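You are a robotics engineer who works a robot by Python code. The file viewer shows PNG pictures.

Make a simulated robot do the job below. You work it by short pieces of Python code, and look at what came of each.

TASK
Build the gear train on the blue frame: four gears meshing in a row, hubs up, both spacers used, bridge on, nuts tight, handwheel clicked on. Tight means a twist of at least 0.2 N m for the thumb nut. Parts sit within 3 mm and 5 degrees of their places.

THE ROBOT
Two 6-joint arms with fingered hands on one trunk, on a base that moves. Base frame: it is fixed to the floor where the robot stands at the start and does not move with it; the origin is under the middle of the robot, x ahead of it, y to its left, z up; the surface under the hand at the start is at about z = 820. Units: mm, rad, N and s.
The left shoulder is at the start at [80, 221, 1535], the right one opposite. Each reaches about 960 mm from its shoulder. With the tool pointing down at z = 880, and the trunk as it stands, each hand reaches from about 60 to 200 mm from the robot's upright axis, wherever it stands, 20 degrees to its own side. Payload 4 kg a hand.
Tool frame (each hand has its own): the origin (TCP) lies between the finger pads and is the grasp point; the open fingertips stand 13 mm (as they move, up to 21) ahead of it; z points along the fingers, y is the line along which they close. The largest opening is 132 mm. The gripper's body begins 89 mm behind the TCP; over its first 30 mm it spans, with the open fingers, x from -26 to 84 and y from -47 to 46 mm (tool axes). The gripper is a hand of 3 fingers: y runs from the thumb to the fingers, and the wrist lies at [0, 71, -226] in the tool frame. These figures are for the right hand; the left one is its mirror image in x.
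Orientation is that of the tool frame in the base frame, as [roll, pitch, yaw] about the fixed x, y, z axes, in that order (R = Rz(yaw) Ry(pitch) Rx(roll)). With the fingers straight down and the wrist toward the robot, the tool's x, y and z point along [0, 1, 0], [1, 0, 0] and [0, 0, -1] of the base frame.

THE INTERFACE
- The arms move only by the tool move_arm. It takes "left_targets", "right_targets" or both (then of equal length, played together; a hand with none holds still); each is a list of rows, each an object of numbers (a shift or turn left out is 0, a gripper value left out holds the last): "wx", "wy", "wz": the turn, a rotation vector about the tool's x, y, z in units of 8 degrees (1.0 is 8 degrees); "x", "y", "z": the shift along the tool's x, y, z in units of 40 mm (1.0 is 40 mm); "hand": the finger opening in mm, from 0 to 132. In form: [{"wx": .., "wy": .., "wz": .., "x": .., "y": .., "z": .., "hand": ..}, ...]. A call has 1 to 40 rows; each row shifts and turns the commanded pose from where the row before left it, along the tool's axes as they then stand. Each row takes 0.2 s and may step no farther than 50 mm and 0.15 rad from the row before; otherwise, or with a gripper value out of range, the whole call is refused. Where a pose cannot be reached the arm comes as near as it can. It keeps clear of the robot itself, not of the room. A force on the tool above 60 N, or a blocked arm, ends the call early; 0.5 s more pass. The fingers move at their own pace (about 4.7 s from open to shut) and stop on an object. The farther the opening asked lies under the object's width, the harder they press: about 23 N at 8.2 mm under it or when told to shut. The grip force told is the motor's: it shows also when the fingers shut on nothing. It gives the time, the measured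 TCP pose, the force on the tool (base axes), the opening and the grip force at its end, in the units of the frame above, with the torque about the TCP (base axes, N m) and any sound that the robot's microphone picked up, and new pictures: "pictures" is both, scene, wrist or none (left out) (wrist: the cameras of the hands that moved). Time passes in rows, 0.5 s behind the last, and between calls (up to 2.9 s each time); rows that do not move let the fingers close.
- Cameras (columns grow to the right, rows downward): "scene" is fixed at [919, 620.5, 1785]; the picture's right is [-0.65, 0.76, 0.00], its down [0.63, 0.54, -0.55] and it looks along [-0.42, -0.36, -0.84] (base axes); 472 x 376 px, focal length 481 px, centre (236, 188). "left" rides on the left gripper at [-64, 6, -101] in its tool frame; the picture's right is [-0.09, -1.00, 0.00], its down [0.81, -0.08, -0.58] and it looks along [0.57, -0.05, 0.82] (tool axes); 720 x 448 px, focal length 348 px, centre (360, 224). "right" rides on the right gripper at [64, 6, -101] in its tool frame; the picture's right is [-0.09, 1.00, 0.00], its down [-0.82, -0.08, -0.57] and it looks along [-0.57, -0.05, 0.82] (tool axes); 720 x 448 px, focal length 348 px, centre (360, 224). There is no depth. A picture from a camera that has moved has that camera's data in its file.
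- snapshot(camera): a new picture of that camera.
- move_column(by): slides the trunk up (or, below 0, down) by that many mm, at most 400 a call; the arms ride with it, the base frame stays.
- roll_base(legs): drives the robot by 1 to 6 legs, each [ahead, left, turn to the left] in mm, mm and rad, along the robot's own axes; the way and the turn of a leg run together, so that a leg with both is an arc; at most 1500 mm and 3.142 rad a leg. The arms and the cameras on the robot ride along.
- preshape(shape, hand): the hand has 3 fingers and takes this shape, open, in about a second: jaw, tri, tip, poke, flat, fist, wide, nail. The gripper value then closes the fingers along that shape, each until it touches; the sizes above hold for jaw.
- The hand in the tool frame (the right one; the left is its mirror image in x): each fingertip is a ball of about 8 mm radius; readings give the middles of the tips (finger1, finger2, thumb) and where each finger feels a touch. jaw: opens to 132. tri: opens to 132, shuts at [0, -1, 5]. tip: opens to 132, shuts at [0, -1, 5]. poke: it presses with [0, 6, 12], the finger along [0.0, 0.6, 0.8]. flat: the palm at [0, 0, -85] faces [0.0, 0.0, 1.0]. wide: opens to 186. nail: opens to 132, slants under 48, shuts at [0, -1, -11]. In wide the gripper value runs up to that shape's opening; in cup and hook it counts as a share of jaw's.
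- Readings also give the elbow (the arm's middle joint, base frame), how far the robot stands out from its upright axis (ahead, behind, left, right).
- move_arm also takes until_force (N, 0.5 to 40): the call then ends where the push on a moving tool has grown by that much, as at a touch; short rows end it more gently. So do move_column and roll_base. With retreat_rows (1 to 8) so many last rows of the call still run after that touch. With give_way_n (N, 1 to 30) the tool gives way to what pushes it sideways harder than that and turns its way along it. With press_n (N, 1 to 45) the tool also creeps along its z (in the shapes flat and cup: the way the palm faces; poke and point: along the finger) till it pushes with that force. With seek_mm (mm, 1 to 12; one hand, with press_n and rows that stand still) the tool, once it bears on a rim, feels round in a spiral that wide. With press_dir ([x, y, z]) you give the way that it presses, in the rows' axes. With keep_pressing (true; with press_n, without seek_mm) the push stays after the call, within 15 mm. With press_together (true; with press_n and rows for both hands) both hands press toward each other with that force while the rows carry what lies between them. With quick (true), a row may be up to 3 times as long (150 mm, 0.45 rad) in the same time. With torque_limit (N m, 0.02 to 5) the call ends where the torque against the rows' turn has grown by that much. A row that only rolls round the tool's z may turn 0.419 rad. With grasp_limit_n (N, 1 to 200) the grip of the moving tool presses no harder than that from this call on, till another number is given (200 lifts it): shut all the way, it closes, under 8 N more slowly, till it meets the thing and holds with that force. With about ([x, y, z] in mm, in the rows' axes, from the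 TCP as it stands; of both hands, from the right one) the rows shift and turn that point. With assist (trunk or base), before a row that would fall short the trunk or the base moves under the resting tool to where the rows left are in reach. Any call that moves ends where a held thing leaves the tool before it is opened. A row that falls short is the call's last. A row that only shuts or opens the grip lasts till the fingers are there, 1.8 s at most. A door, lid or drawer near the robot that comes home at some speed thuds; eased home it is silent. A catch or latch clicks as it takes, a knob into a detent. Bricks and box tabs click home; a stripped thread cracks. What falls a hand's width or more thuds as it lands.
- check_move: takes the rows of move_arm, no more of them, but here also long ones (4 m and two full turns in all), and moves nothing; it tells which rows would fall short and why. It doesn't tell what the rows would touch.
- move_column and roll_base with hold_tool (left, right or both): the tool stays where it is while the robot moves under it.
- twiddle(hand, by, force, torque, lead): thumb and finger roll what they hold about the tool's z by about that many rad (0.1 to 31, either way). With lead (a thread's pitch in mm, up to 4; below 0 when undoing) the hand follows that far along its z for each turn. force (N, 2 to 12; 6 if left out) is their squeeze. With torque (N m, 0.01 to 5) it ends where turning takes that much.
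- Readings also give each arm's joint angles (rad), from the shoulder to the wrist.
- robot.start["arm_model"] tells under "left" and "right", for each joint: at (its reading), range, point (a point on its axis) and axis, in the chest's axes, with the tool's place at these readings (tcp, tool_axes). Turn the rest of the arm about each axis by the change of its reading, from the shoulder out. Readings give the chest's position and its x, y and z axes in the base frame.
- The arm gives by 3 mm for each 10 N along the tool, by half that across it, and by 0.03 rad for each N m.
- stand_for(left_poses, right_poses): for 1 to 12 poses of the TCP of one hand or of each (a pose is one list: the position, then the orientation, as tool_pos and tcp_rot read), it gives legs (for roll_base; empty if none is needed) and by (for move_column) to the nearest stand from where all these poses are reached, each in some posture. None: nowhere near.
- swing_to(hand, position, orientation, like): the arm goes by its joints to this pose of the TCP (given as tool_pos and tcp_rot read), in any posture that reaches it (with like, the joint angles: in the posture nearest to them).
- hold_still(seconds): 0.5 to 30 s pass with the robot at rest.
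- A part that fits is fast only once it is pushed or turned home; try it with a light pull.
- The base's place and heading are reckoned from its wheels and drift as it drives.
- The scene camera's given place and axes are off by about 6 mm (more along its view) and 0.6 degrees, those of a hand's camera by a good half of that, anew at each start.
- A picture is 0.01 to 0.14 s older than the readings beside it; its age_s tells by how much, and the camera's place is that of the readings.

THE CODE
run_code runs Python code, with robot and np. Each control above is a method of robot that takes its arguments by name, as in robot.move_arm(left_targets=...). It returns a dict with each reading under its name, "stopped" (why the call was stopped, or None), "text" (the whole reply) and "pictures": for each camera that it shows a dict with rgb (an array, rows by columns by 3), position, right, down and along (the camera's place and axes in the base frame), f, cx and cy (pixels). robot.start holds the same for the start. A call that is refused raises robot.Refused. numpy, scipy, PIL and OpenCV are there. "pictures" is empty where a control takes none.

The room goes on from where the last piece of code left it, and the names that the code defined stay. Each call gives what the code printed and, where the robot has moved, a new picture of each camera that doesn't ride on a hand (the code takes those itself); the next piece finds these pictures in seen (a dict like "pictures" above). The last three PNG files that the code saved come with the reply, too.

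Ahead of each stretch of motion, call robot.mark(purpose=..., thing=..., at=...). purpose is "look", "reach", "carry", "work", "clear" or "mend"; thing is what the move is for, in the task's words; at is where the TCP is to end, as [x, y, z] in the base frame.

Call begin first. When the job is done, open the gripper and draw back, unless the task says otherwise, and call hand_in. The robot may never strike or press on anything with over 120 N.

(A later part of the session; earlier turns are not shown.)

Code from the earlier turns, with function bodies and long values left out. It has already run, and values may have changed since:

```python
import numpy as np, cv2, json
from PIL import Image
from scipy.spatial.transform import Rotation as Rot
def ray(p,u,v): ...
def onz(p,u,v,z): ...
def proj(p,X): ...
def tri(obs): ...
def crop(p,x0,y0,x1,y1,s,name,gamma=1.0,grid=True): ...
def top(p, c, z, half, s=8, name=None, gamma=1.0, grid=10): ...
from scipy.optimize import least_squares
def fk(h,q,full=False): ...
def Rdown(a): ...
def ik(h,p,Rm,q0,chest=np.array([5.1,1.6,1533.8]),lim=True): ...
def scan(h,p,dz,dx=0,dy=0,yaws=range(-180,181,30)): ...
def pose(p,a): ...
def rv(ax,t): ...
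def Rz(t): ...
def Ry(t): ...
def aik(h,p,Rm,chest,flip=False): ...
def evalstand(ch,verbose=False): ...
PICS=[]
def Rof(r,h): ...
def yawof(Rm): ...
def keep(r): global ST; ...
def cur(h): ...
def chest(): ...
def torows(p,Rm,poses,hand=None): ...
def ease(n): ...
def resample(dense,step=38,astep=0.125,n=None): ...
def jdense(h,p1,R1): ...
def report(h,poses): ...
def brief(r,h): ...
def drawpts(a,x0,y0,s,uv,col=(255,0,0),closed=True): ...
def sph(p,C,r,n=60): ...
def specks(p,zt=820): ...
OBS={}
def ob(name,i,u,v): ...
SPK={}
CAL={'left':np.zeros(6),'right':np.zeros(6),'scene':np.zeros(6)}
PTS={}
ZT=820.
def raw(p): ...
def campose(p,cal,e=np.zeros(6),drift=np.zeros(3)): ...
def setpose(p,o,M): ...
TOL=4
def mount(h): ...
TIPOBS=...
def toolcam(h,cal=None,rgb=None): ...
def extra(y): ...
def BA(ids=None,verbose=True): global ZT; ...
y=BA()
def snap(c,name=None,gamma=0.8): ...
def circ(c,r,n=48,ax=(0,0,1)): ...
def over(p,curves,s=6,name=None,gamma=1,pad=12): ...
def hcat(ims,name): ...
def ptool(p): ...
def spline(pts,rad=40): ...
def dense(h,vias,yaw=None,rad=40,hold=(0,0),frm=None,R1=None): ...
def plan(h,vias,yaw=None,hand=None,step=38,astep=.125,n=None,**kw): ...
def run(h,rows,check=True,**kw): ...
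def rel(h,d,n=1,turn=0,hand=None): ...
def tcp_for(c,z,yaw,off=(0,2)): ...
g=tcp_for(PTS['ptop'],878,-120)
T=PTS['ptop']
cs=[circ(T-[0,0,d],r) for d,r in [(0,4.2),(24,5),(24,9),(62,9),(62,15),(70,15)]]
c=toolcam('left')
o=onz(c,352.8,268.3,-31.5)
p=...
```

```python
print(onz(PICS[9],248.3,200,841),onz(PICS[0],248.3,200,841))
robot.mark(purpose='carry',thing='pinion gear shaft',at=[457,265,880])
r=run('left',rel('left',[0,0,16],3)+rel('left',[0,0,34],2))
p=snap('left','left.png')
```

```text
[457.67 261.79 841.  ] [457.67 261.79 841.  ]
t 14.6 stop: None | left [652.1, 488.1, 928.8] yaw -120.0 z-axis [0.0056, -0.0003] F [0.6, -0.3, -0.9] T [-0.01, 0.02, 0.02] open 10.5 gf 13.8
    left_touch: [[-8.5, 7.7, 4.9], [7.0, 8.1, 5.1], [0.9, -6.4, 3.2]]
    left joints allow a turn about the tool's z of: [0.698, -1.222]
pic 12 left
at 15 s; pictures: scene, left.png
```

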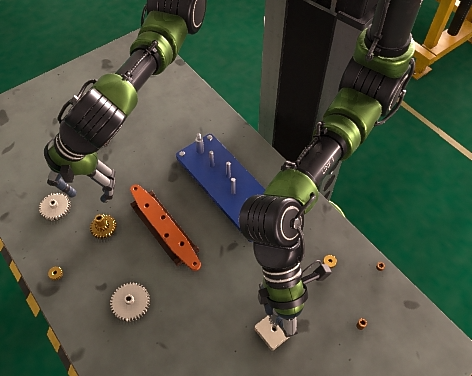

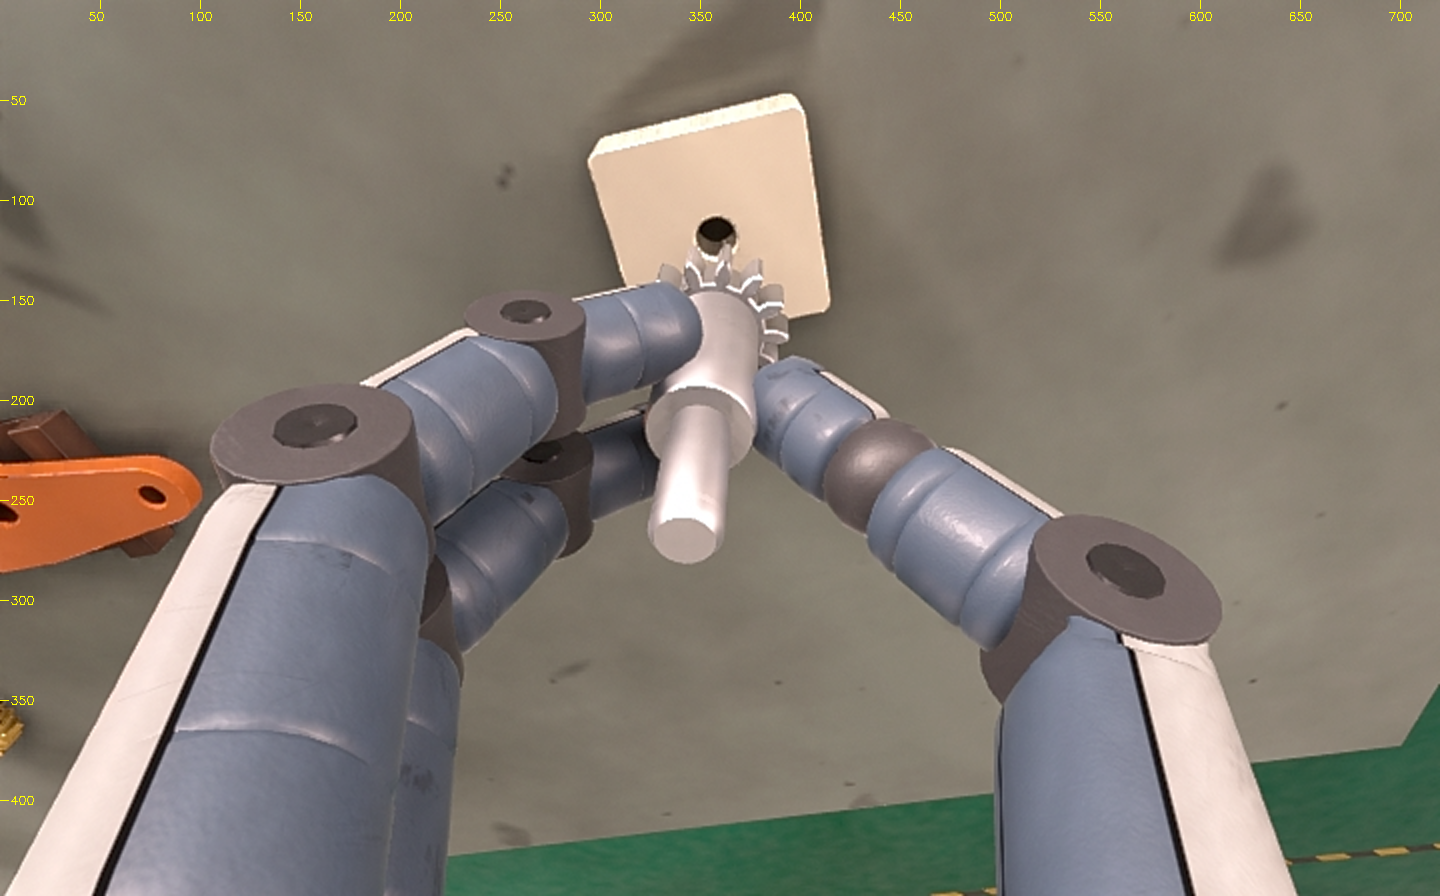

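```python
g=np.array([458,262,972.])
r=run('left',plan('left',[[620,450,978],g],-165,rad=60))
p=snap('left','left.png')
```

```text
t 17.5 stop: None | left [458.8, 264.2, 972.0] yaw -165.2 z-axis [-0.0018, 0.0006] F [-0.1, -0.5, -1.8] T [0.01, -0.01, 0.02] open 9.2 gf 13.7
    left_touch: [[-8.0, 8.1, 4.9], [6.7, 7.8, 4.8], [0.7, -6.5, 3.9]]
    left joints allow a turn about the tool's z of: [0.873, -0.698]
pic 13 left
at 18 s; pictures: scene, left.png
```

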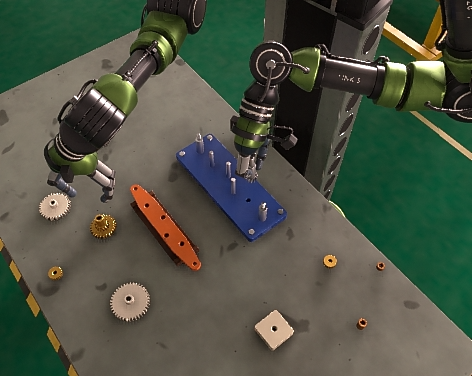

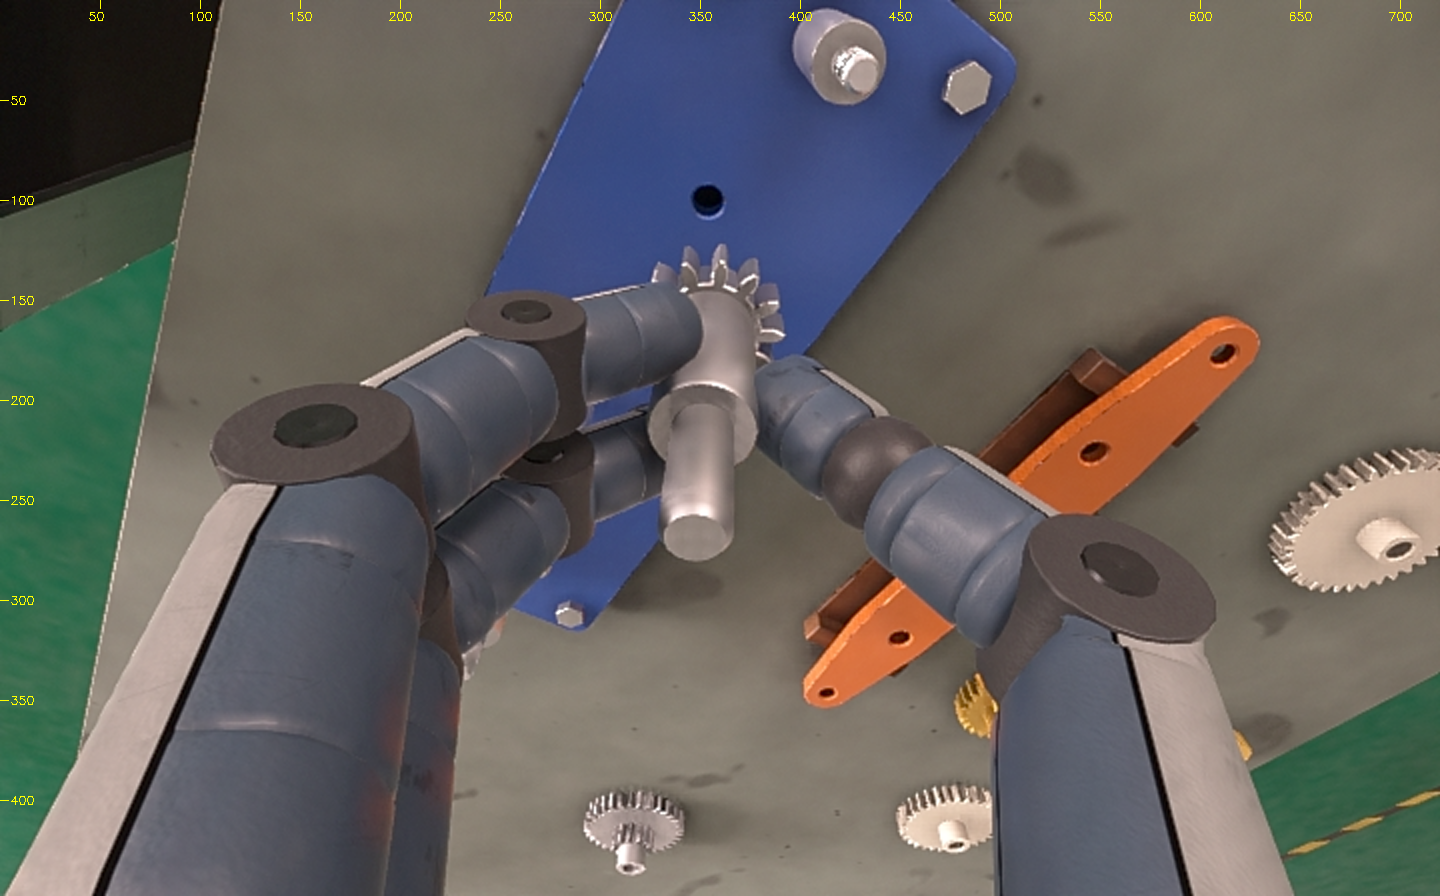

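```python
for n,u,v in [('hole',353.8,100.5),('bolt4',483.5,44),('bolt2',284.7,308),('br0',611.7,176.5),('br1',547.7,226),('br4',450,319),('br5',413.7,346.5),('steel',315,433.5),('white2',477.5,422.5),('white',699.3,274.8),('studL',430.5,38.5)]: ob(n,13,u,v)
ob('hole',9,248.3,200.1);ob('bolt4',9,251.5,231.4);ob('studL',9,264,204.3);ob('br0',12,76,247.5);ob('blockhole',12,358.5,118.5)
y=BA();print(y[22:].reshape(-1,6)*[1,1,1,1e3,1e3,1e3])
for p in PICS:
    if p['cam']!='scene': print(p['id'],ptool(p)[0]-p['tp'],Rot.from_matrix(ptool(p)[1]@p['tR'].T).as_rotvec()*1e3)
a=crop(PICS[13],315,85,405,290,6,None,1.2);b=crop(PICS[10],315,85,405,290,6,None,1.2);hcat([a,b],'a.png')
```

```text
left [-0.34  0.75  3.04] [-0.04  0.44 -0.17] sd [0.28 0.29 0.46]
right [ 0.44 -0.08  4.98] [0.26 0.23 0.02] sd [0.3  0.29 0.48]
scene [-1.45 -1.93  5.9 ] [-0.31  0.06  0.33] sd [2.49 2.56 1.51]
drift [-0.46 -0.66  0.  ] table 821.23 0.58 specks 22 obs 119 rms 0.13
white [796.9  226.42 843.18] {1: 0.4, 6: 0.9, 8: 0.0, 7: 0.2, 9: 0.2, 13: 0.0}
gold [716.66  51.49 864.98] {6: 0.4, 8: 0.1, 9: 0.4}
steel [ 552.88 -153.68  854.94] {2: 0.2, 6: 0.1, 0: 0.4, 13: 0.2}
white2 [753.34 -74.28 843.4 ] {6: 0.0, 8: 0.1, 9: 0.2, 13: 0.2}
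nut1 [857.85  62.88 836.29] {6: 0.2, 8: 0.1, 9: 0.2}
br0 [653.93 275.74 840.04] {6: 0.1, 9: 0.4, 13: 0.1, 12: 0.0}
br1 [637.35 221.81 840.25] {6: 0.0, 9: 0.1, 8: 0.2, 13: 0.9}
br2 [644.61 181.98 840.09] {6: 0.1, 8: 0.1, 9: 0.2}
br3 [617.49 144.34 840.03] {6: 0.1, 8: 0.1, 9: 0.3}
br4 [619.48  93.7  840.47] {6: 0.4, 8: 0.1, 2: 0.2, 9: 0.3, 13: 0.3}
br5 [604.57  40.69 840.62] {6: 0.2, 2: 0.1, 9: 0.0, 13: 0.1}
bolt1 [381.09  71.78 845.75] {9: 0.3, 2: 0.1}
bolt2 [460.52  52.92 841.45] {9: 0.2, 2: 0.1, 13: 0.1}
ptop [652.87 488.24 908.73] {1: 0.2, 7: 0.2, 9: 1.1, 10: 0.1}
hole [456.53 259.51 836.5 ] {13: 0.0, 9: 0.0}
bolt4 [516.74 318.39 841.6 ] {13: 0.0, 9: 0.0}
studL [473.89 312.75 898.43] {13: 0.0, 9: 1.2}
[[-0.03  0.51 -0.34  0.09  0.46 -0.09]
 [ 0.03 -0.52 -0.45 -0.14 -0.2   0.7 ]
 [ 0.21  0.38  0.15 -0.48 -1.06  0.64]
 [ 0.26 -0.86  0.02 -1.03  1.05 -0.32]
 [ 0.2  -0.74 -0.81 -0.34 -1.27 -0.15]
 [-0.39 -0.12  0.34  1.08  0.23  0.24]
 [ 0.08  0.13  0.45 -0.24  0.42 -0.19]
 [ 0.04  0.09  0.41 -0.24  0.57  0.07]
 [-0.31  0.62  0.26  0.31  1.15 -0.04]
 [-0.06  0.53 -0.01  0.57  1.01 -1.34]
 [ 0.    0.   -0.   -0.   -0.   -0.  ]
 [-0.   -0.    0.    0.    0.    0.  ]]
1 [-0.94 -0.4  -0.87] [-0.07 -0.45  0.35]
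2 [-1.67 -0.24  0.31] [-1.24 -0.18  1.04]
5 [ 0.2  -1.1  -0.29] [ 0.76 -3.17  1.69]
6 [ 0.4  -0.08 -0.2 ] [-0.26 -1.08 -0.52]
7 [ 0.78 -1.82 -0.82] [ 1.92  0.94 -0.04]
8 [-1.54 -0.24  0.48] [-1.03 -0.8  -0.32]
10 [ 0.64 -1.21 -1.04] [-2.55  0.1   0.69]
11 [ 1.38 -0.5  -1.37] [-1.32 -0.7   0.68]
12 [ 0.63 -0.12 -1.56] [-0.03 -0.64  1.2 ]
13 [-0.26 -1.31 -0.4 ] [1.68 0.77 2.03]
at 18 s; pictures: a.png
```

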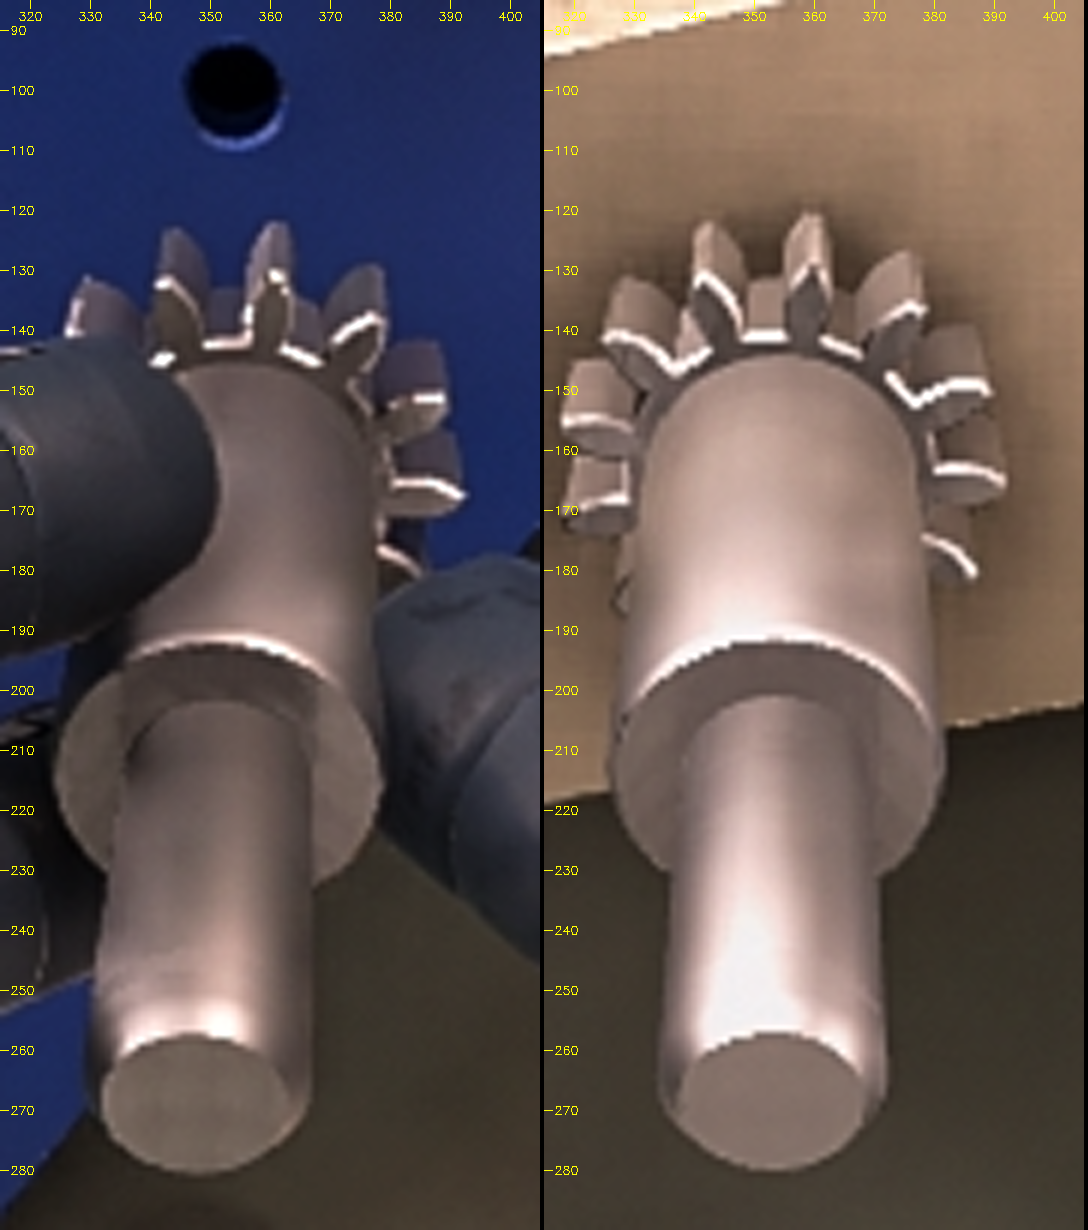

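```python
def upright(axis_down_tool,yaw):
    a=np.array(axis_down_tool,float);a/=np.linalg.norm(a);w=np.cross(a,[0,0,1.])
    return Rdown(yaw)@Rot.from_rotvec(w).as_matrix()
c=toolcam('left');t0=onz(c,352.8,268.3,-31.5);g0=onz(c,354.5,163.5,29.5);print(t0,g0,ptool(PICS[10])[1].T@[0,0,-61])
t1=onz(c,347.5,268.6,-31.5);g1=onz(c,355.8,165.3,29.5);ax=ptool(PICS[10])[1].T@[0,0,-61]+(g1-g0)-(t1-t0);ax/=np.linalg.norm(ax)
end=(t1+g1)/2+ax*53;print(ax,end)
R1=upright(ax,-165);HOLE=onz(PICS[13],353.8,100.5,837.2)
g=HOLE+[0,0,7]-R1@end;print(g)
r=run('left',plan('left',[g+[0,0,35],g],R1=R1,step=25,frm=ptool(PICS[13])))
p=snap('left','left.png');print(ptool(p)[0])
```

```text
[ -0.67   1.48 -31.5 ] [-1.62  1.63 29.5 ] [-0.38  0.14 61.  ]
[ 0.   -0.03  1.  ] [-0.55  0.37 51.98]
[458.49 259.56 896.14]
t 19.3 stop: None | left [458.4, 261.6, 896.7] yaw -165.1 z-axis [-0.0268, -0.0144] F [-0.2, 0.4, -0.9] T [-0.01, 0.01, -0.02] open 9.2 gf 14.1
    left_touch: [[-8.1, 8.2, 5.8], [7.1, 8.2, 4.6], [0.3, -6.2, 4.6]]
    left joints allow a turn about the tool's z of: [0.873, -1.047]
pic 14 left
[459.6  260.55 896.93]
at 19 s; pictures: scene, left.png
```

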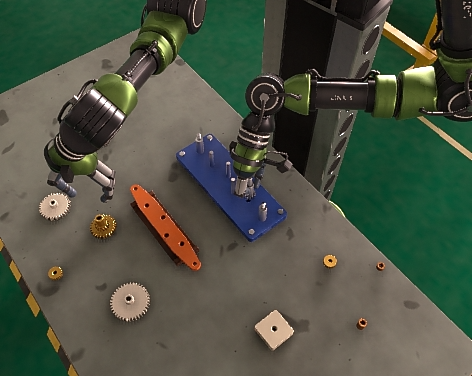

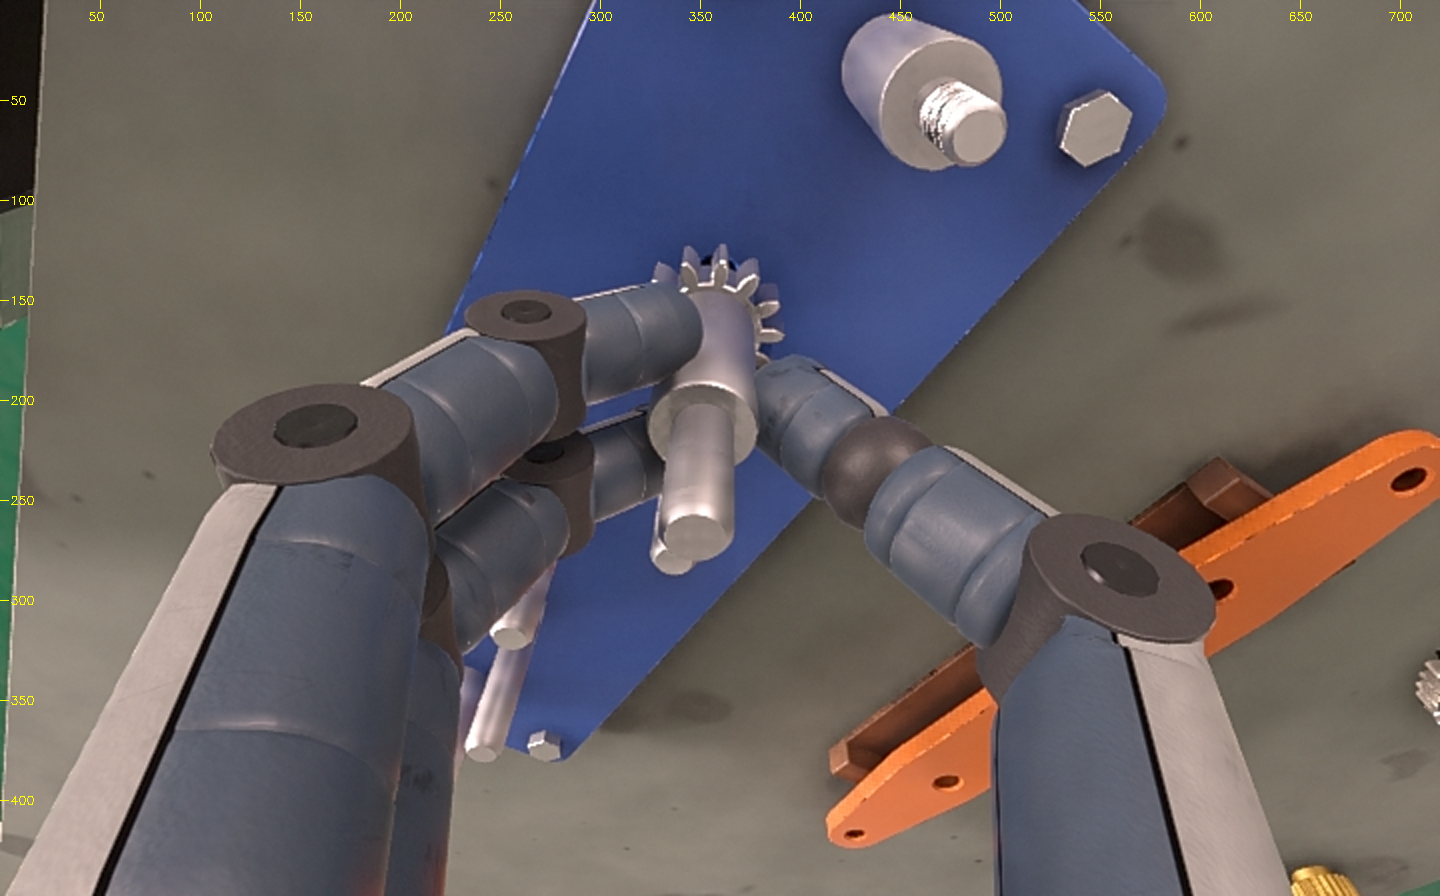

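```python
for n,u,v in [('bolt4',548,64.3),('bolt2',272.5,375.3),('br0',704.7,240),('br4',474,391.7),('br5',427.7,417.5),('studL',488.3,67.5),('pin2',255,319),('pin3',241.3,377)]: ob(n,14,u,v)
ob('pin3',2,110.5,57.5);ob('pin3',9,211.3,152.2);ob('pin2',9,228.4,163.6);ob('pin1',9,233.2,179.5);ob('studR',2,121,165);ob('studR',9,198.8,134.3)
del OBS['studL'][9]
y=BA(verbose=['hole','bolt4','studL','pin2','pin3','studR','bolt2'])
p=PICS[14];tp,tR=ptool(p);HOLE=onz(PICS[13],353.8,100.5,ZT+16);print(tp,tp+tR@end,HOLE,tR@ax)
over(p,[circ(HOLE,6),circ(tp+tR@end,5)],10,'a.png',.7,25);
```

```text
left [-0.31  0.85  3.19] [-0.01  0.42 -0.16] sd [0.26 0.27 0.44]
right [ 0.47 -0.02  5.17] [0.29 0.24 0.02] sd [0.29 0.28 0.47]
scene [-1.43 -2.7   6.2 ] [-0.37  0.06  0.33] sd [2.38 2.47 1.4 ]
drift [-0.32 -0.66  0.  ] table 821.13 0.56 specks 23 obs 136 rms 0.13
bolt2 [461.12  53.28 841.65] {9: 0.2, 2: 0.2, 13: 0.3, 14: 0.5}
hole [456.97 259.73 836.87] {13: 0.0, 9: 0.0}
bolt4 [517.05 318.52 841.53] {13: 0.3, 9: 0.1, 14: 0.2}
studL [473.79 313.14 901.14] {13: 0.6, 14: 0.2}
pin2 [437.   183.18 892.45] {14: 0.0, 9: 0.5}
pin3 [439.07 132.55 892.23] {14: 0.1, 2: 0.1, 9: 0.1}
studR [423.98  79.9  902.08] {2: 0.0, 9: 0.1}
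[458.66 260.21 897.  ] [456.7  259.94 845.05] [456.95 259.8  837.13] [ 0.   -0.01 -1.  ]
at 19 s; pictures: a.png
```

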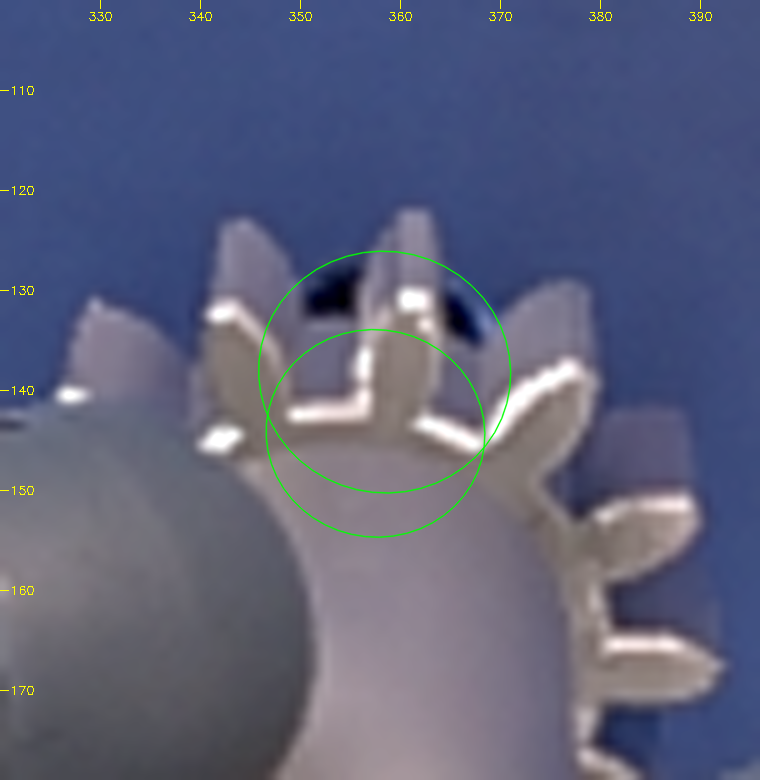

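```python
r=run('left',rel('left',[0.3,-0.2,-6],1)+rel('left',[0,0,-18],8),until_force=4)
p=snap('left','left.png');print(ptool(p)[0])
```

```text
t 22.4 stop: None | left [459.3, 261.0, 874.6] yaw -165.1 z-axis [-0.0268, -0.0144] F [0.4, -0.1, 0.6] T [-0.02, -0.04, 0.0] open 9.2 gf 14.3
    left_touch: [[-8.3, 7.0, 4.5], [7.1, 7.4, 4.9], [0.6, -7.0, 3.5]]
    left joints allow a turn about the tool's z of: [0.873, -1.222]
pic 15 left
[459.8  260.56 873.5 ]
at 22 s; pictures: scene, left.png
```

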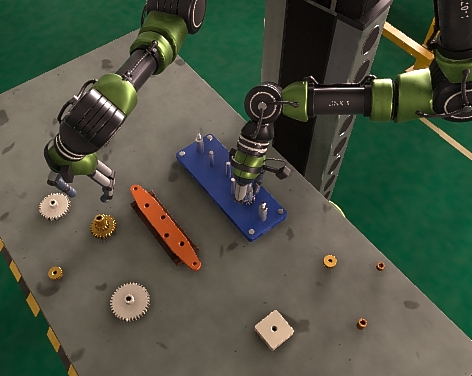

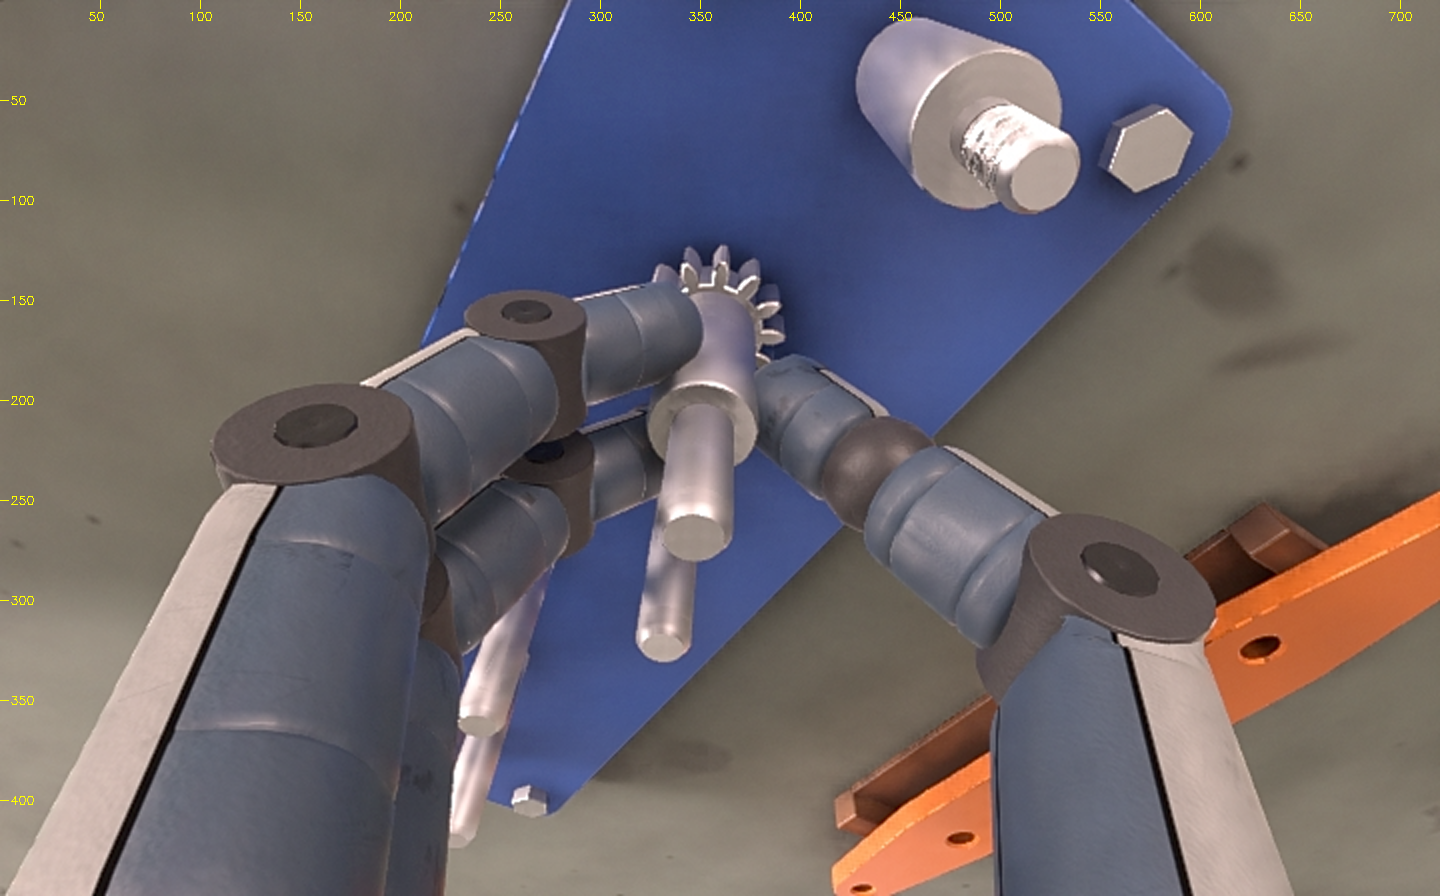

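```python
robot.mark(purpose='clear',thing='pinion gear shaft',at=[459,261,945])
r=run('left',[{'hand':34}])
p=snap('left','left.png')
print(onz(PICS[9],381,265.7,833),onz(PICS[9],362.5,322.3,845),onz(PICS[9],330.2,260.6,836))
```

```text
t 23.6 stop: None | left [459.3, 260.8, 873.9] yaw -165.1 z-axis [-0.0268, -0.0144] F [0.5, -0.5, 0.2] T [0.01, -0.01, -0.02] open 34.6 gf 0.1
    left_mean force: [0.33, -0.57, 1.0]
    right_mean force: [0.05, -0.11, 0.0]
    left joints allow a turn about the tool's z of: [0.873, -1.222]
pic 16 left
[398.67 577.56 833.  ] [532.74 613.1  845.  ] [460.19 489.04 836.  ]
at 24 s; pictures: scene, left.png
```

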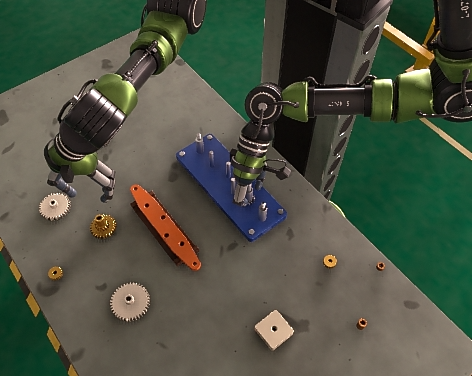

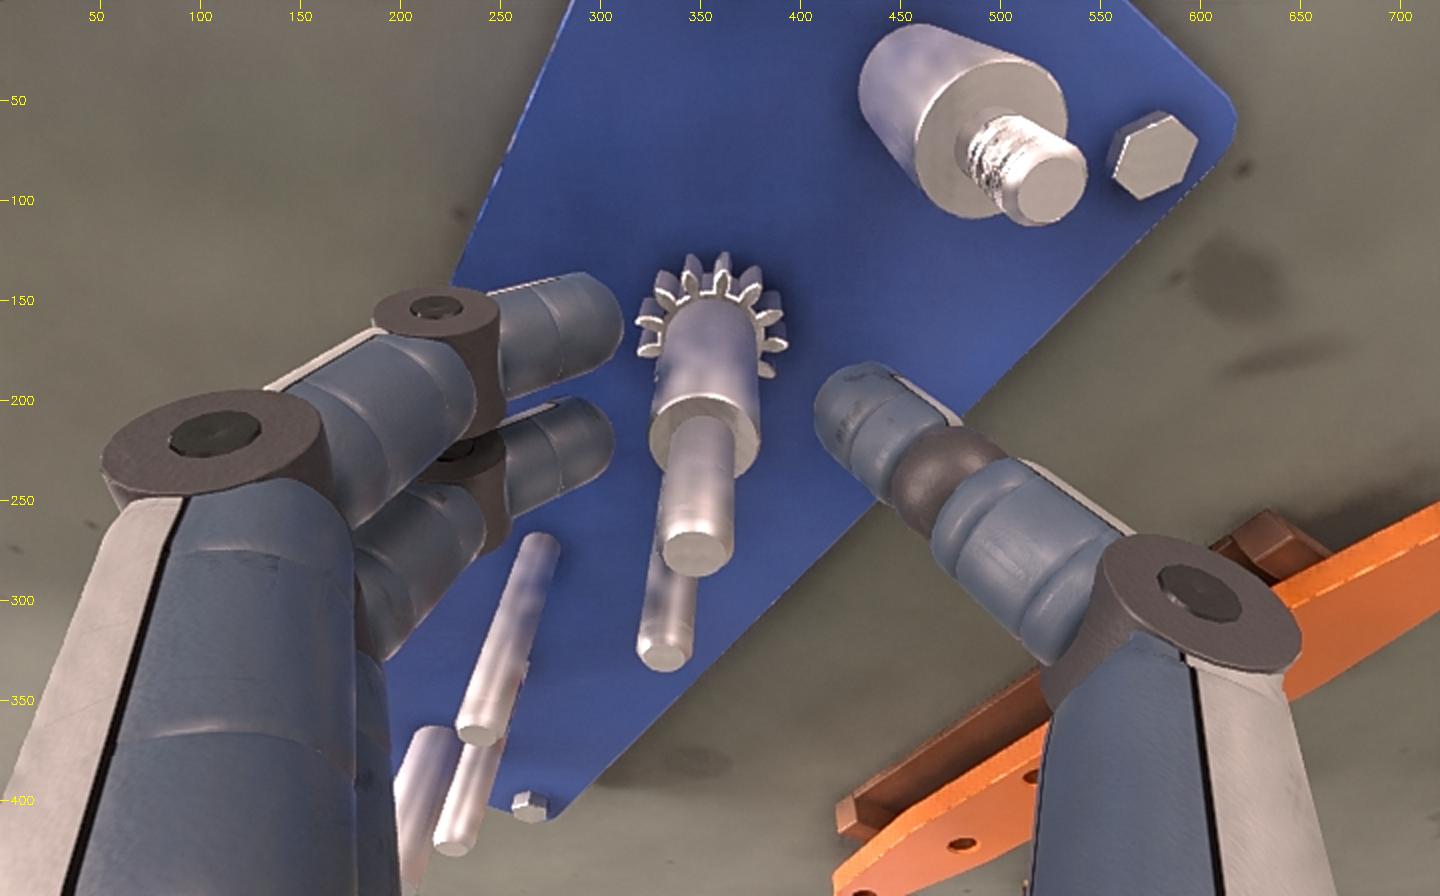

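```python
for n,u,v in [('bolt4',577.3,78),('bolt2',265.2,405.3),('br4',481.3,422.8),('studL',524.3,95.7),('pin2',238.8,367.8),('pin3',226,424),('pin1',332,328),('ptop2',348,276.7)]: ob(n,16,u,v)
def useids(): return [p['id'] for p in PICS if p['cam']!='scene' and p['id'] not in SKIP]+[0,9]
SKIP={11,15}
y=BA(useids(),verbose=['hole','bolt4','studL','pin1','pin2','pin3','studR','bolt2','gold'])
AX=np.array([0,-.03,1])
def grip_pose(c,z,yaw,off=(-0.3,2,4.5)):
    R1=upright(AX,yaw);return np.r_[c[:2],z]-R1@off,R1
gr,Rr=grip_pose(PTS['gold'],857,135,(0.3,2,4.5))
gl,Rl=grip_pose([398.5,577.5],885,-110)
p0=cur('left')[0]
rl=plan('left',[p0+[0,0,90],[410,520,950],gl],R1=Rl,rad=[35,50],hand=34)
rr=plan('right',[gr+[0,0,45],gr],R1=Rr,hand=34,n=len(rl),frm=ptool(PICS[8]))
def run2(rl,rr,**kw):
    c=robot.check_move(left_targets=rl,right_targets=rr)['text']
    if not c.startswith('every row'): raise Exception(c)
    r=keep(robot.move_arm(left_targets=rl,right_targets=rr,**kw));brief(r,'left');brief(r,'right');return r
print(len(rl),[np.round([40*a['x'],40*a['y'],40*a['z']],1) for a in rl[:5]])
robot.mark(purpose='reach',thing='gold gear (right hand) and short spacer (left hand)',at=gr.tolist())
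r=run2(rl,rr)
snap('left','left.png');p=snap('right','right.png');print(ptool(p)[0],gr)
```

```text
left [-0.27  0.83  3.25] [-0.02  0.39 -0.16] sd [0.26 0.27 0.44]
right [ 0.47 -0.02  5.22] [0.29 0.24 0.04] sd [0.29 0.27 0.46]
scene [-1.19 -2.81  6.65] [-0.38  0.04  0.35] sd [2.34 2.41 1.36]
drift [-0.27 -0.53  0.  ] table 821.24 0.57 specks 23 obs 139 rms 0.14
gold [716.86  51.78 865.03] {6: 0.4, 8: 0.1, 9: 0.4}
bolt2 [461.42  53.51 841.57] {9: 0.2, 2: 0.4, 13: 0.4, 14: 0.4, 16: 0.3}
hole [457.15 259.82 836.8 ] {13: 0.0, 9: 0.0}
bolt4 [517.22 318.75 841.77] {13: 0.5, 9: 0.1, 14: 0.1, 16: 0.1}
studL [473.02 313.61 904.38] {13: 1.3, 14: 0.2, 16: 0.0}
pin2 [437.35 183.47 892.48] {14: 0.2, 9: 0.4, 16: 0.1}
pin3 [439.26 132.71 892.18] {14: 0.1, 2: 0.1, 9: 0.1, 16: 0.1}
pin1 [464.43 220.92 892.09] {9: 0.1, 16: 0.0}
studR [424.04  80.03 901.86] {2: 0.0, 9: 0.1}
15 [array([ 0.1,  0.3, -8.8]), array([  0.1,   0.5, -17.5]), array([  0.2,   0.8, -26.3]), array([-12.2,  -1.5, -31.1]), array([-33. ,  -9.1,  -4.4])]
Traceback (most recent call last):
  File "code25", line 20, in <module>
    r=run2(rl,rr)
  File "code25", line 16, in run2
    if not c.startswith('every row'): raise Exception(c)
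                                      ^^^^^^^^^^^^^^^^^^
Exception: left hand would fall short: row 10, 11, 12, 13, 14, 15 (row 10: the arm would meet the robot's body; short by 12.0 mm and 0.035 rad; no clear posture reaches the last pose from here; it does with the base 100.0 mm ahead and 0.0 to the left; it does with the tool turned by [0.105, -0.244, 0.0] rad about the base axes; with assist the robot looks for a place from which the rows are in reach)
left fingertips at the last pose, as now bent (base frame): [[379.0, 559.0, 886.0], [402.0, 551.0, 886.0], [408.0, 603.0, 886.0]]
right fingertips at the last pose, as now bent (base frame): [[688.0, 65.0, 857.0], [705.0, 82.0, 858.0], [744.0, 26.0, 857.0]]
at 24 s; pictures: scene
```

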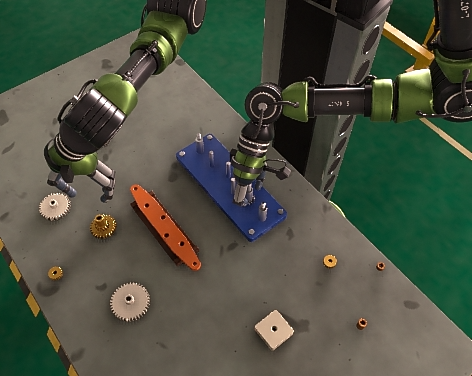

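```python
def chk(h,vias,yaw,**kw):
    d=dense(h,vias,R1=upright(AX,yaw),**kw);ps=resample(d,60,.2);
    if len(ps)>40: ps=resample(d,60,.2,40)
    t=robot.check_move(**{h+'_targets':torows(*d[0],ps)})['text'].split('\n')[0]
    a=aik(h,*ps[-1],chest())
    print(yaw,round(min(aik(h,p,Rm,chest())[1] for p,Rm in ps),2),a[0],a[2],t[:130])
p0=cur('left')[0]
for yaw in (-100,-90,-80,-70,-60,-50):
    chk('left',[p0+[0,0,80],[490,400,945],[440,560,900],[398,577,885],[398,577,835]],yaw,hold=(60,50))
for yaw in (-130,-110,-100,-90,-80,-70):
    chk('left',[p0+[0,0,80],[490,400,945],[460,489,885],[460,489,835]],yaw,hold=(60,50))
for yaw in (-130,-110,-90):
    chk('left',[p0+[0,0,80],[490,400,945],[532,613,885],[532,613,835]],yaw,hold=(60,50))
for yaw in (130,110,90):
    chk('right',[[553,-154,920],[553,-154,850]],yaw,hold=(0,50))
for yaw in (60,40,20,0,-20):
    chk('right',[[450,-280,940],[243,-308,900],[243,-308,840]],yaw,hold=(0,50))
```

```text
-100 0.33 [ 0.91 -0.56  0.    1.86 -0.44 -0.74 -2.41] [ 191.58  261.73 1192.02] left hand would fall short: row 7, 8, 9, 10, 11 (row 7: the arm would meet the robot's body; short by 25.0 mm and 0.087 rad; no cl
-90 0.34 [ 0.85 -0.55  0.    1.85 -0.57 -0.85 -2.14] [ 187.36  272.03 1189.45] left hand would fall short: row 8, 9, 10, 11, 12 (row 8: the arm would meet the robot's body; short by 35.0 mm and 0.122 rad; no c
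-80 0.34 [ 0.81 -0.53  0.    1.84 -0.64 -0.99 -1.93] [ 186.6   282.14 1186.22] left hand would fall short: row 9, 10, 11, 12, 13 (row 9: the arm would meet the robot's body; short by 41.0 mm and 0.157 rad; no 
-70 0.35 [ 0.77 -0.5   0.    1.83 -0.68 -1.12 -1.75] [ 188.89  291.5  1182.6 ] left hand would fall short: row 9, 10, 11, 12, 13, 14 (row 9: the arm would meet the robot's body; short by 5.0 mm and 0.017 rad; 
-60 0.35 [ 0.75 -0.48  0.    1.81 -0.69 -1.25 -1.6 ] [ 193.57  299.89 1178.85] left hand would fall short: row 10, 11, 12, 13, 14 (row 10: the arm would meet the robot's body; short by 38.0 mm and 0.209 rad; t
-50 0.35 [ 0.75 -0.45  0.    1.8  -0.68 -1.37 -1.47] [ 199.97  307.31 1175.17] left hand would fall short: row 10, 11, 12, 13, 14, 15 (row 10: the arm would meet the robot's body; short by 8.0 mm and 0.035 rad
-130 0.33 [ 0.35 -0.61  0.    1.88 -0.48 -0.73 -2.35] [ 122.5   331.32 1200.02] left hand would fall short: row 7, 8 (row 7: the arm would meet the robot's body; short by 37.0 mm and 0.017 rad; no clear posture
-110 0.34 [ 0.24 -0.57  0.    1.86 -0.66 -0.99 -1.87] [ 128.47  354.4  1193.43] every row is in reach
-100 0.35 [ 0.2  -0.55  0.    1.85 -0.69 -1.13 -1.7 ] [ 135.29  361.67 1189.38] every row is in reach
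-90 0.35 [ 0.18 -0.52  0.    1.84 -0.69 -1.26 -1.55] [ 143.63  366.33 1185.19] every row is in reach
-80 0.35 [ 0.18 -0.49  0.    1.82 -0.68 -1.38 -1.42] [ 152.88  368.92 1181.1 ] every row is in reach
-70 0.36 [ 0.18 -0.46  0.    1.81 -0.66 -1.49 -1.3 ] [ 162.56  369.99 1177.25] every row is in reach
-130 0.09 [ 0.71 -0.29  0.    1.69 -0.15 -0.74 -2.91] [ 240.73  348.16 1159.36] left hand would fall short: row 7, 8, 9, 10, 11 (row 7: the arm would meet the robot's body; short by 43.0 mm and 0.07 rad; anothe
-110 0.33 [ 0.63 -0.27  0.    1.67 -0.46 -0.88 -2.35] [ 243.5   357.05 1157.97] left hand would fall short: row 7, 8, 9, 10, 11 (row 7: the arm would meet the robot's body; short by 25.0 mm and 0.07 rad; anothe
-90 0.34 [ 0.58 -0.23  0.    1.64 -0.62 -1.09 -1.94] [ 254.17  368.24 1155.72] left hand would fall short: row 8, 9, 10, 11, 12 (row 8: the arm would meet the robot's body; short by 18.0 mm and 0.07 rad; anoth
130 0.5 [ 0.26 -0.39  0.    1.8  -0.47 -0.9  -2.33] [ 190.68  -20.43 1168.2 ] every row is in reach
110 0.48 [ 0.19 -0.35  0.    1.78 -0.63 -1.13 -1.92] [ 204.01  -30.1  1164.05] every row is in reach
90 0.43 [ 0.16 -0.29  0.    1.73 -0.67 -1.37 -1.62] [ 222.99  -36.03 1159.65] every row is in reach
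60 0.2 [ 1.66 -0.43  0.    1.8  -0.37 -0.78 -2.52] [ 305.6    73.73 1172.96] right hand would fall short: row 9, 10, 11, 12, 13, 14, 15 (row 9: the arm would meet the robot's body; short by 49.0 mm and 0.087
40 0.29 [ 1.58 -0.4   0.    1.78 -0.59 -1.   -2.05] [ 295.33   62.12 1169.03] right hand would fall short: row 10, 11, 12, 13, 14, 15 (row 10: the arm would meet the robot's body; short by 35.0 mm and 0.087 r
20 0.33 [ 1.53 -0.35  0.    1.75 -0.67 -1.24 -1.71] [ 290.79   44.18 1164.06] every row is in reach
0 0.26 [ 1.52 -0.29  0.    1.7  -0.67 -1.48 -1.43] [ 290.73   23.46 1159.47] every row is in reach
-20 0.14 [ 1.54 -0.24  0.    1.66 -0.62 -1.68 -1.18] [ 292.62    2.75 1156.08] every row is in reach
at 24 s; pictures: scene
```

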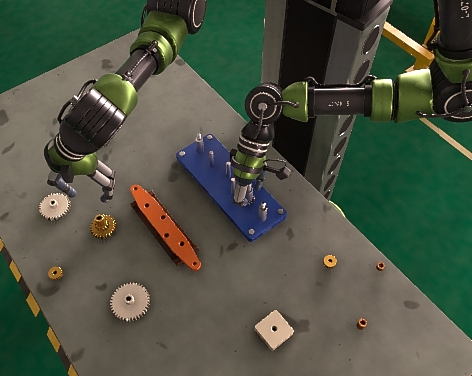

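```python
for yaw in (-80,-70,-60,-50,-40):
    chk('left',[p0+[0,0,80],[520,420,930],[490,560,890],[398,577,875],[398,577,835]],yaw,hold=(60,110))
for yaw in (-110,-100,-90,-80):
    chk('left',[p0+[0,0,80],[520,420,930],[532,613,885],[532,613,840]],yaw,hold=(60,90))
```

```text
-80 0.37 [ 0.81 -0.53  0.    1.84 -0.64 -0.99 -1.93] [ 186.6   282.14 1186.22] left hand would fall short: row 10, 11, 12, 13, 14 (row 10: the arm would meet the robot's body; short by 29.0 mm and 0.122 rad; n
-70 0.37 [ 0.77 -0.5   0.    1.83 -0.68 -1.12 -1.75] [ 188.89  291.5  1182.6 ] left hand would fall short: row 11, 12, 13, 14, 15 (row 11: the arm would meet the robot's body; short by 25.0 mm and 0.122 rad; t
-60 0.37 [ 0.75 -0.48  0.    1.81 -0.69 -1.25 -1.6 ] [ 193.57  299.89 1178.85] left hand would fall short: row 13, 14, 15 (row 13: the arm would meet the robot's body; short by 36.0 mm and 0.0 rad; the last po
-50 0.34 [ 0.75 -0.45  0.    1.8  -0.68 -1.37 -1.47] [ 199.97  307.31 1175.17] left hand would fall short: row 14, 15, 16 (row 14: the arm would meet the robot's body; short by 20.0 mm and 0.0 rad; the last po
-40 0.24 [ 0.75 -0.42  0.    1.78 -0.67 -1.48 -1.34] [ 207.46  313.88 1171.72] left hand would fall short: row 16, 17 (row 16: the arm would meet the robot's body; short by 28.0 mm and 0.0 rad; the last pose i
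-110 0.36 [ 0.63 -0.27  0.    1.69 -0.46 -0.89 -2.36] [ 242.43  356.26 1158.19] left hand would fall short: row 8, 9, 10, 11 (row 8: the arm would meet the robot's body; short by 54.0 mm and 0.157 rad; another 
-100 0.37 [ 0.6  -0.25  0.    1.67 -0.56 -0.99 -2.14] [ 246.86  361.77 1157.08] left hand would fall short: row 9, 10, 11, 12 (row 9: the arm would meet the robot's body; short by 49.0 mm and 0.14 rad; another 
-90 0.37 [ 0.58 -0.23  0.    1.65 -0.62 -1.1  -1.95] [ 253.07  367.53 1155.89] every row is in reach
-80 0.37 [ 0.56 -0.21  0.    1.63 -0.66 -1.22 -1.79] [ 260.72  373.35 1154.75] every row is in reach
at 24 s; pictures: scene
```

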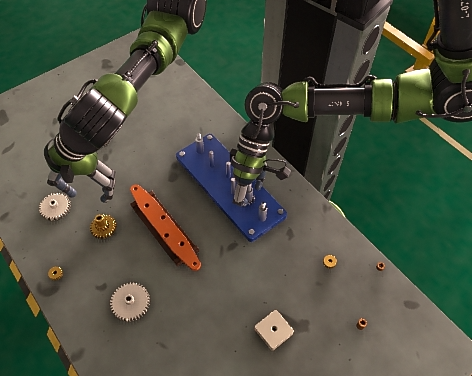

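```python
import re
def chk(h,vias,yaw,**kw):
    d=dense(h,vias,R1=upright(AX,yaw),**kw);ps=resample(d,60,.2,40)
    t=robot.check_move(**{h+'_targets':torows(*d[0],ps)})['text'].split('\n')[0]
    m=re.search(r'\(row (\d+):',t)
    print(yaw,round(min(aik(h,p,Rm,chest())[1] for p,Rm in ps),2),t[t.find('(row'):] if m else t)
    if m:
        k=int(m.group(1))-1;a=aik(h,*ps[k],chest());print('     ',ps[k][0],round(yawof(ps[k][1])),a[0],a[2])
for yaw in (-60,-50,-40,-30,-20):
    chk('left',[p0+[0,0,80],[520,420,930],[490,560,880],[398,577,865],[398,577,835]],yaw,hold=(60,110))
for yaw in (-110,-100):
    chk('left',[p0+[0,0,80],[520,420,930],[532,613,885],[532,613,840]],yaw,hold=(60,90))
```

```text
-60 0.37 (row 36: the arm would meet the robot's body; short by 19.0 mm and 0.0 rad; the last pose is in reach with the trunk moved by 50.0 mm; with assist the robot looks for a place from which the rows are in reach)
      [426.55 571.72 868.97] -60 [ 0.64 -0.45  0.    1.9  -0.67 -1.4  -1.59] [ 189.56  316.55 1175.94]
-50 0.32 (row 37: the arm would meet the robot's body; short by 19.0 mm and 0.0 rad; the last pose is in reach with the trunk moved by 50.0 mm; with assist the robot looks for a place from which the rows are in reach)
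      [411.16 574.57 861.81] -50 [ 0.69 -0.45  0.    1.88 -0.67 -1.46 -1.48] [ 195.73  312.48 1175.09]
-40 0.22 (row 38: the arm would meet the robot's body; short by 11.0 mm and 0.0 rad; the last pose is in reach with the trunk moved by 50.0 mm; with assist the robot looks for a place from which the rows are in reach)
      [401.7  576.32 851.08] -40 [ 0.73 -0.43  0.    1.83 -0.66 -1.53 -1.36] [ 204.51  313.5  1172.54]
-30 0.13 every row is in reach
-20 0.04 every row is in reach
-110 0.36 (row 28: the arm would meet the robot's body; short by 10.0 mm and 0.035 rad; another posture of the arm reaches the last pose; with assist the robot looks for a place from which the rows are in reach)
      [526.04 517.17 907.34] -117 [ 0.32 -0.45  0.    2.01 -0.51 -1.11 -2.24] [ 171.51  354.14 1175.48]
-100 0.36 (row 29: the arm would meet the robot's body; short by 6.0 mm and 0.017 rad; another posture of the arm reaches the last pose; with assist the robot looks for a place from which the rows are in reach)
      [526.58 525.75 905.34] -107 [ 0.32 -0.42  0.    1.99 -0.57 -1.21 -2.07] [ 182.84  357.64 1171.38]
at 24 s; pictures: scene
```

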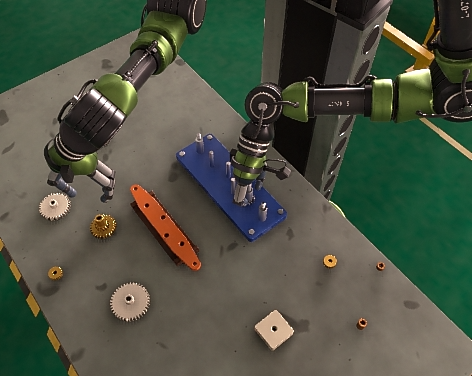

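```python
gl,Rl=grip_pose([398.5,577.5],860,-30)
rl=plan('left',[p0+[0,0,85],[535,420,935],[505,565,885],gl+[6,0,0]],R1=Rl,rad=[30,70,70],hand=34,hold=(60,20),astep=.14)
rr=plan('right',[gr+[0,0,45],gr],R1=Rr,hand=34,n=len(rl),frm=ptool(PICS[8]))
print(len(rl))
r=run2(rl,rr)
snap('left','left.png');p=snap('right','right.png');print(ptool(p)[0],gr)
```

```text
22
t 28.6 stop: None | left [402.7, 578.0, 864.9] yaw -29.9 z-axis [0.0253, -0.0134] F [0.5, -0.4, 0.7] T [-0.01, -0.02, -0.03] open 34.9 gf 0.1
    left joints allow a turn about the tool's z of: [0.0, -0.698]
    right joints allow a turn about the tool's z of: [1.745, -0.873]
t 28.6 stop: None | right [720.1, 49.2, 859.8] yaw 135.1 z-axis [-0.0238, 0.018] F [-0.7, 1.0, 0.4] T [0.0, -0.02, 0.02] open 33.8 gf 0.1
    left joints allow a turn about the tool's z of: [0.0, -0.698]
    right joints allow a turn about the tool's z of: [1.745, -0.873]
pic 17 left
pic 18 right
[718.2   49.74 862.23] [718.58  50.48 861.44]
at 29 s; pictures: scene, left.png, right.png
```

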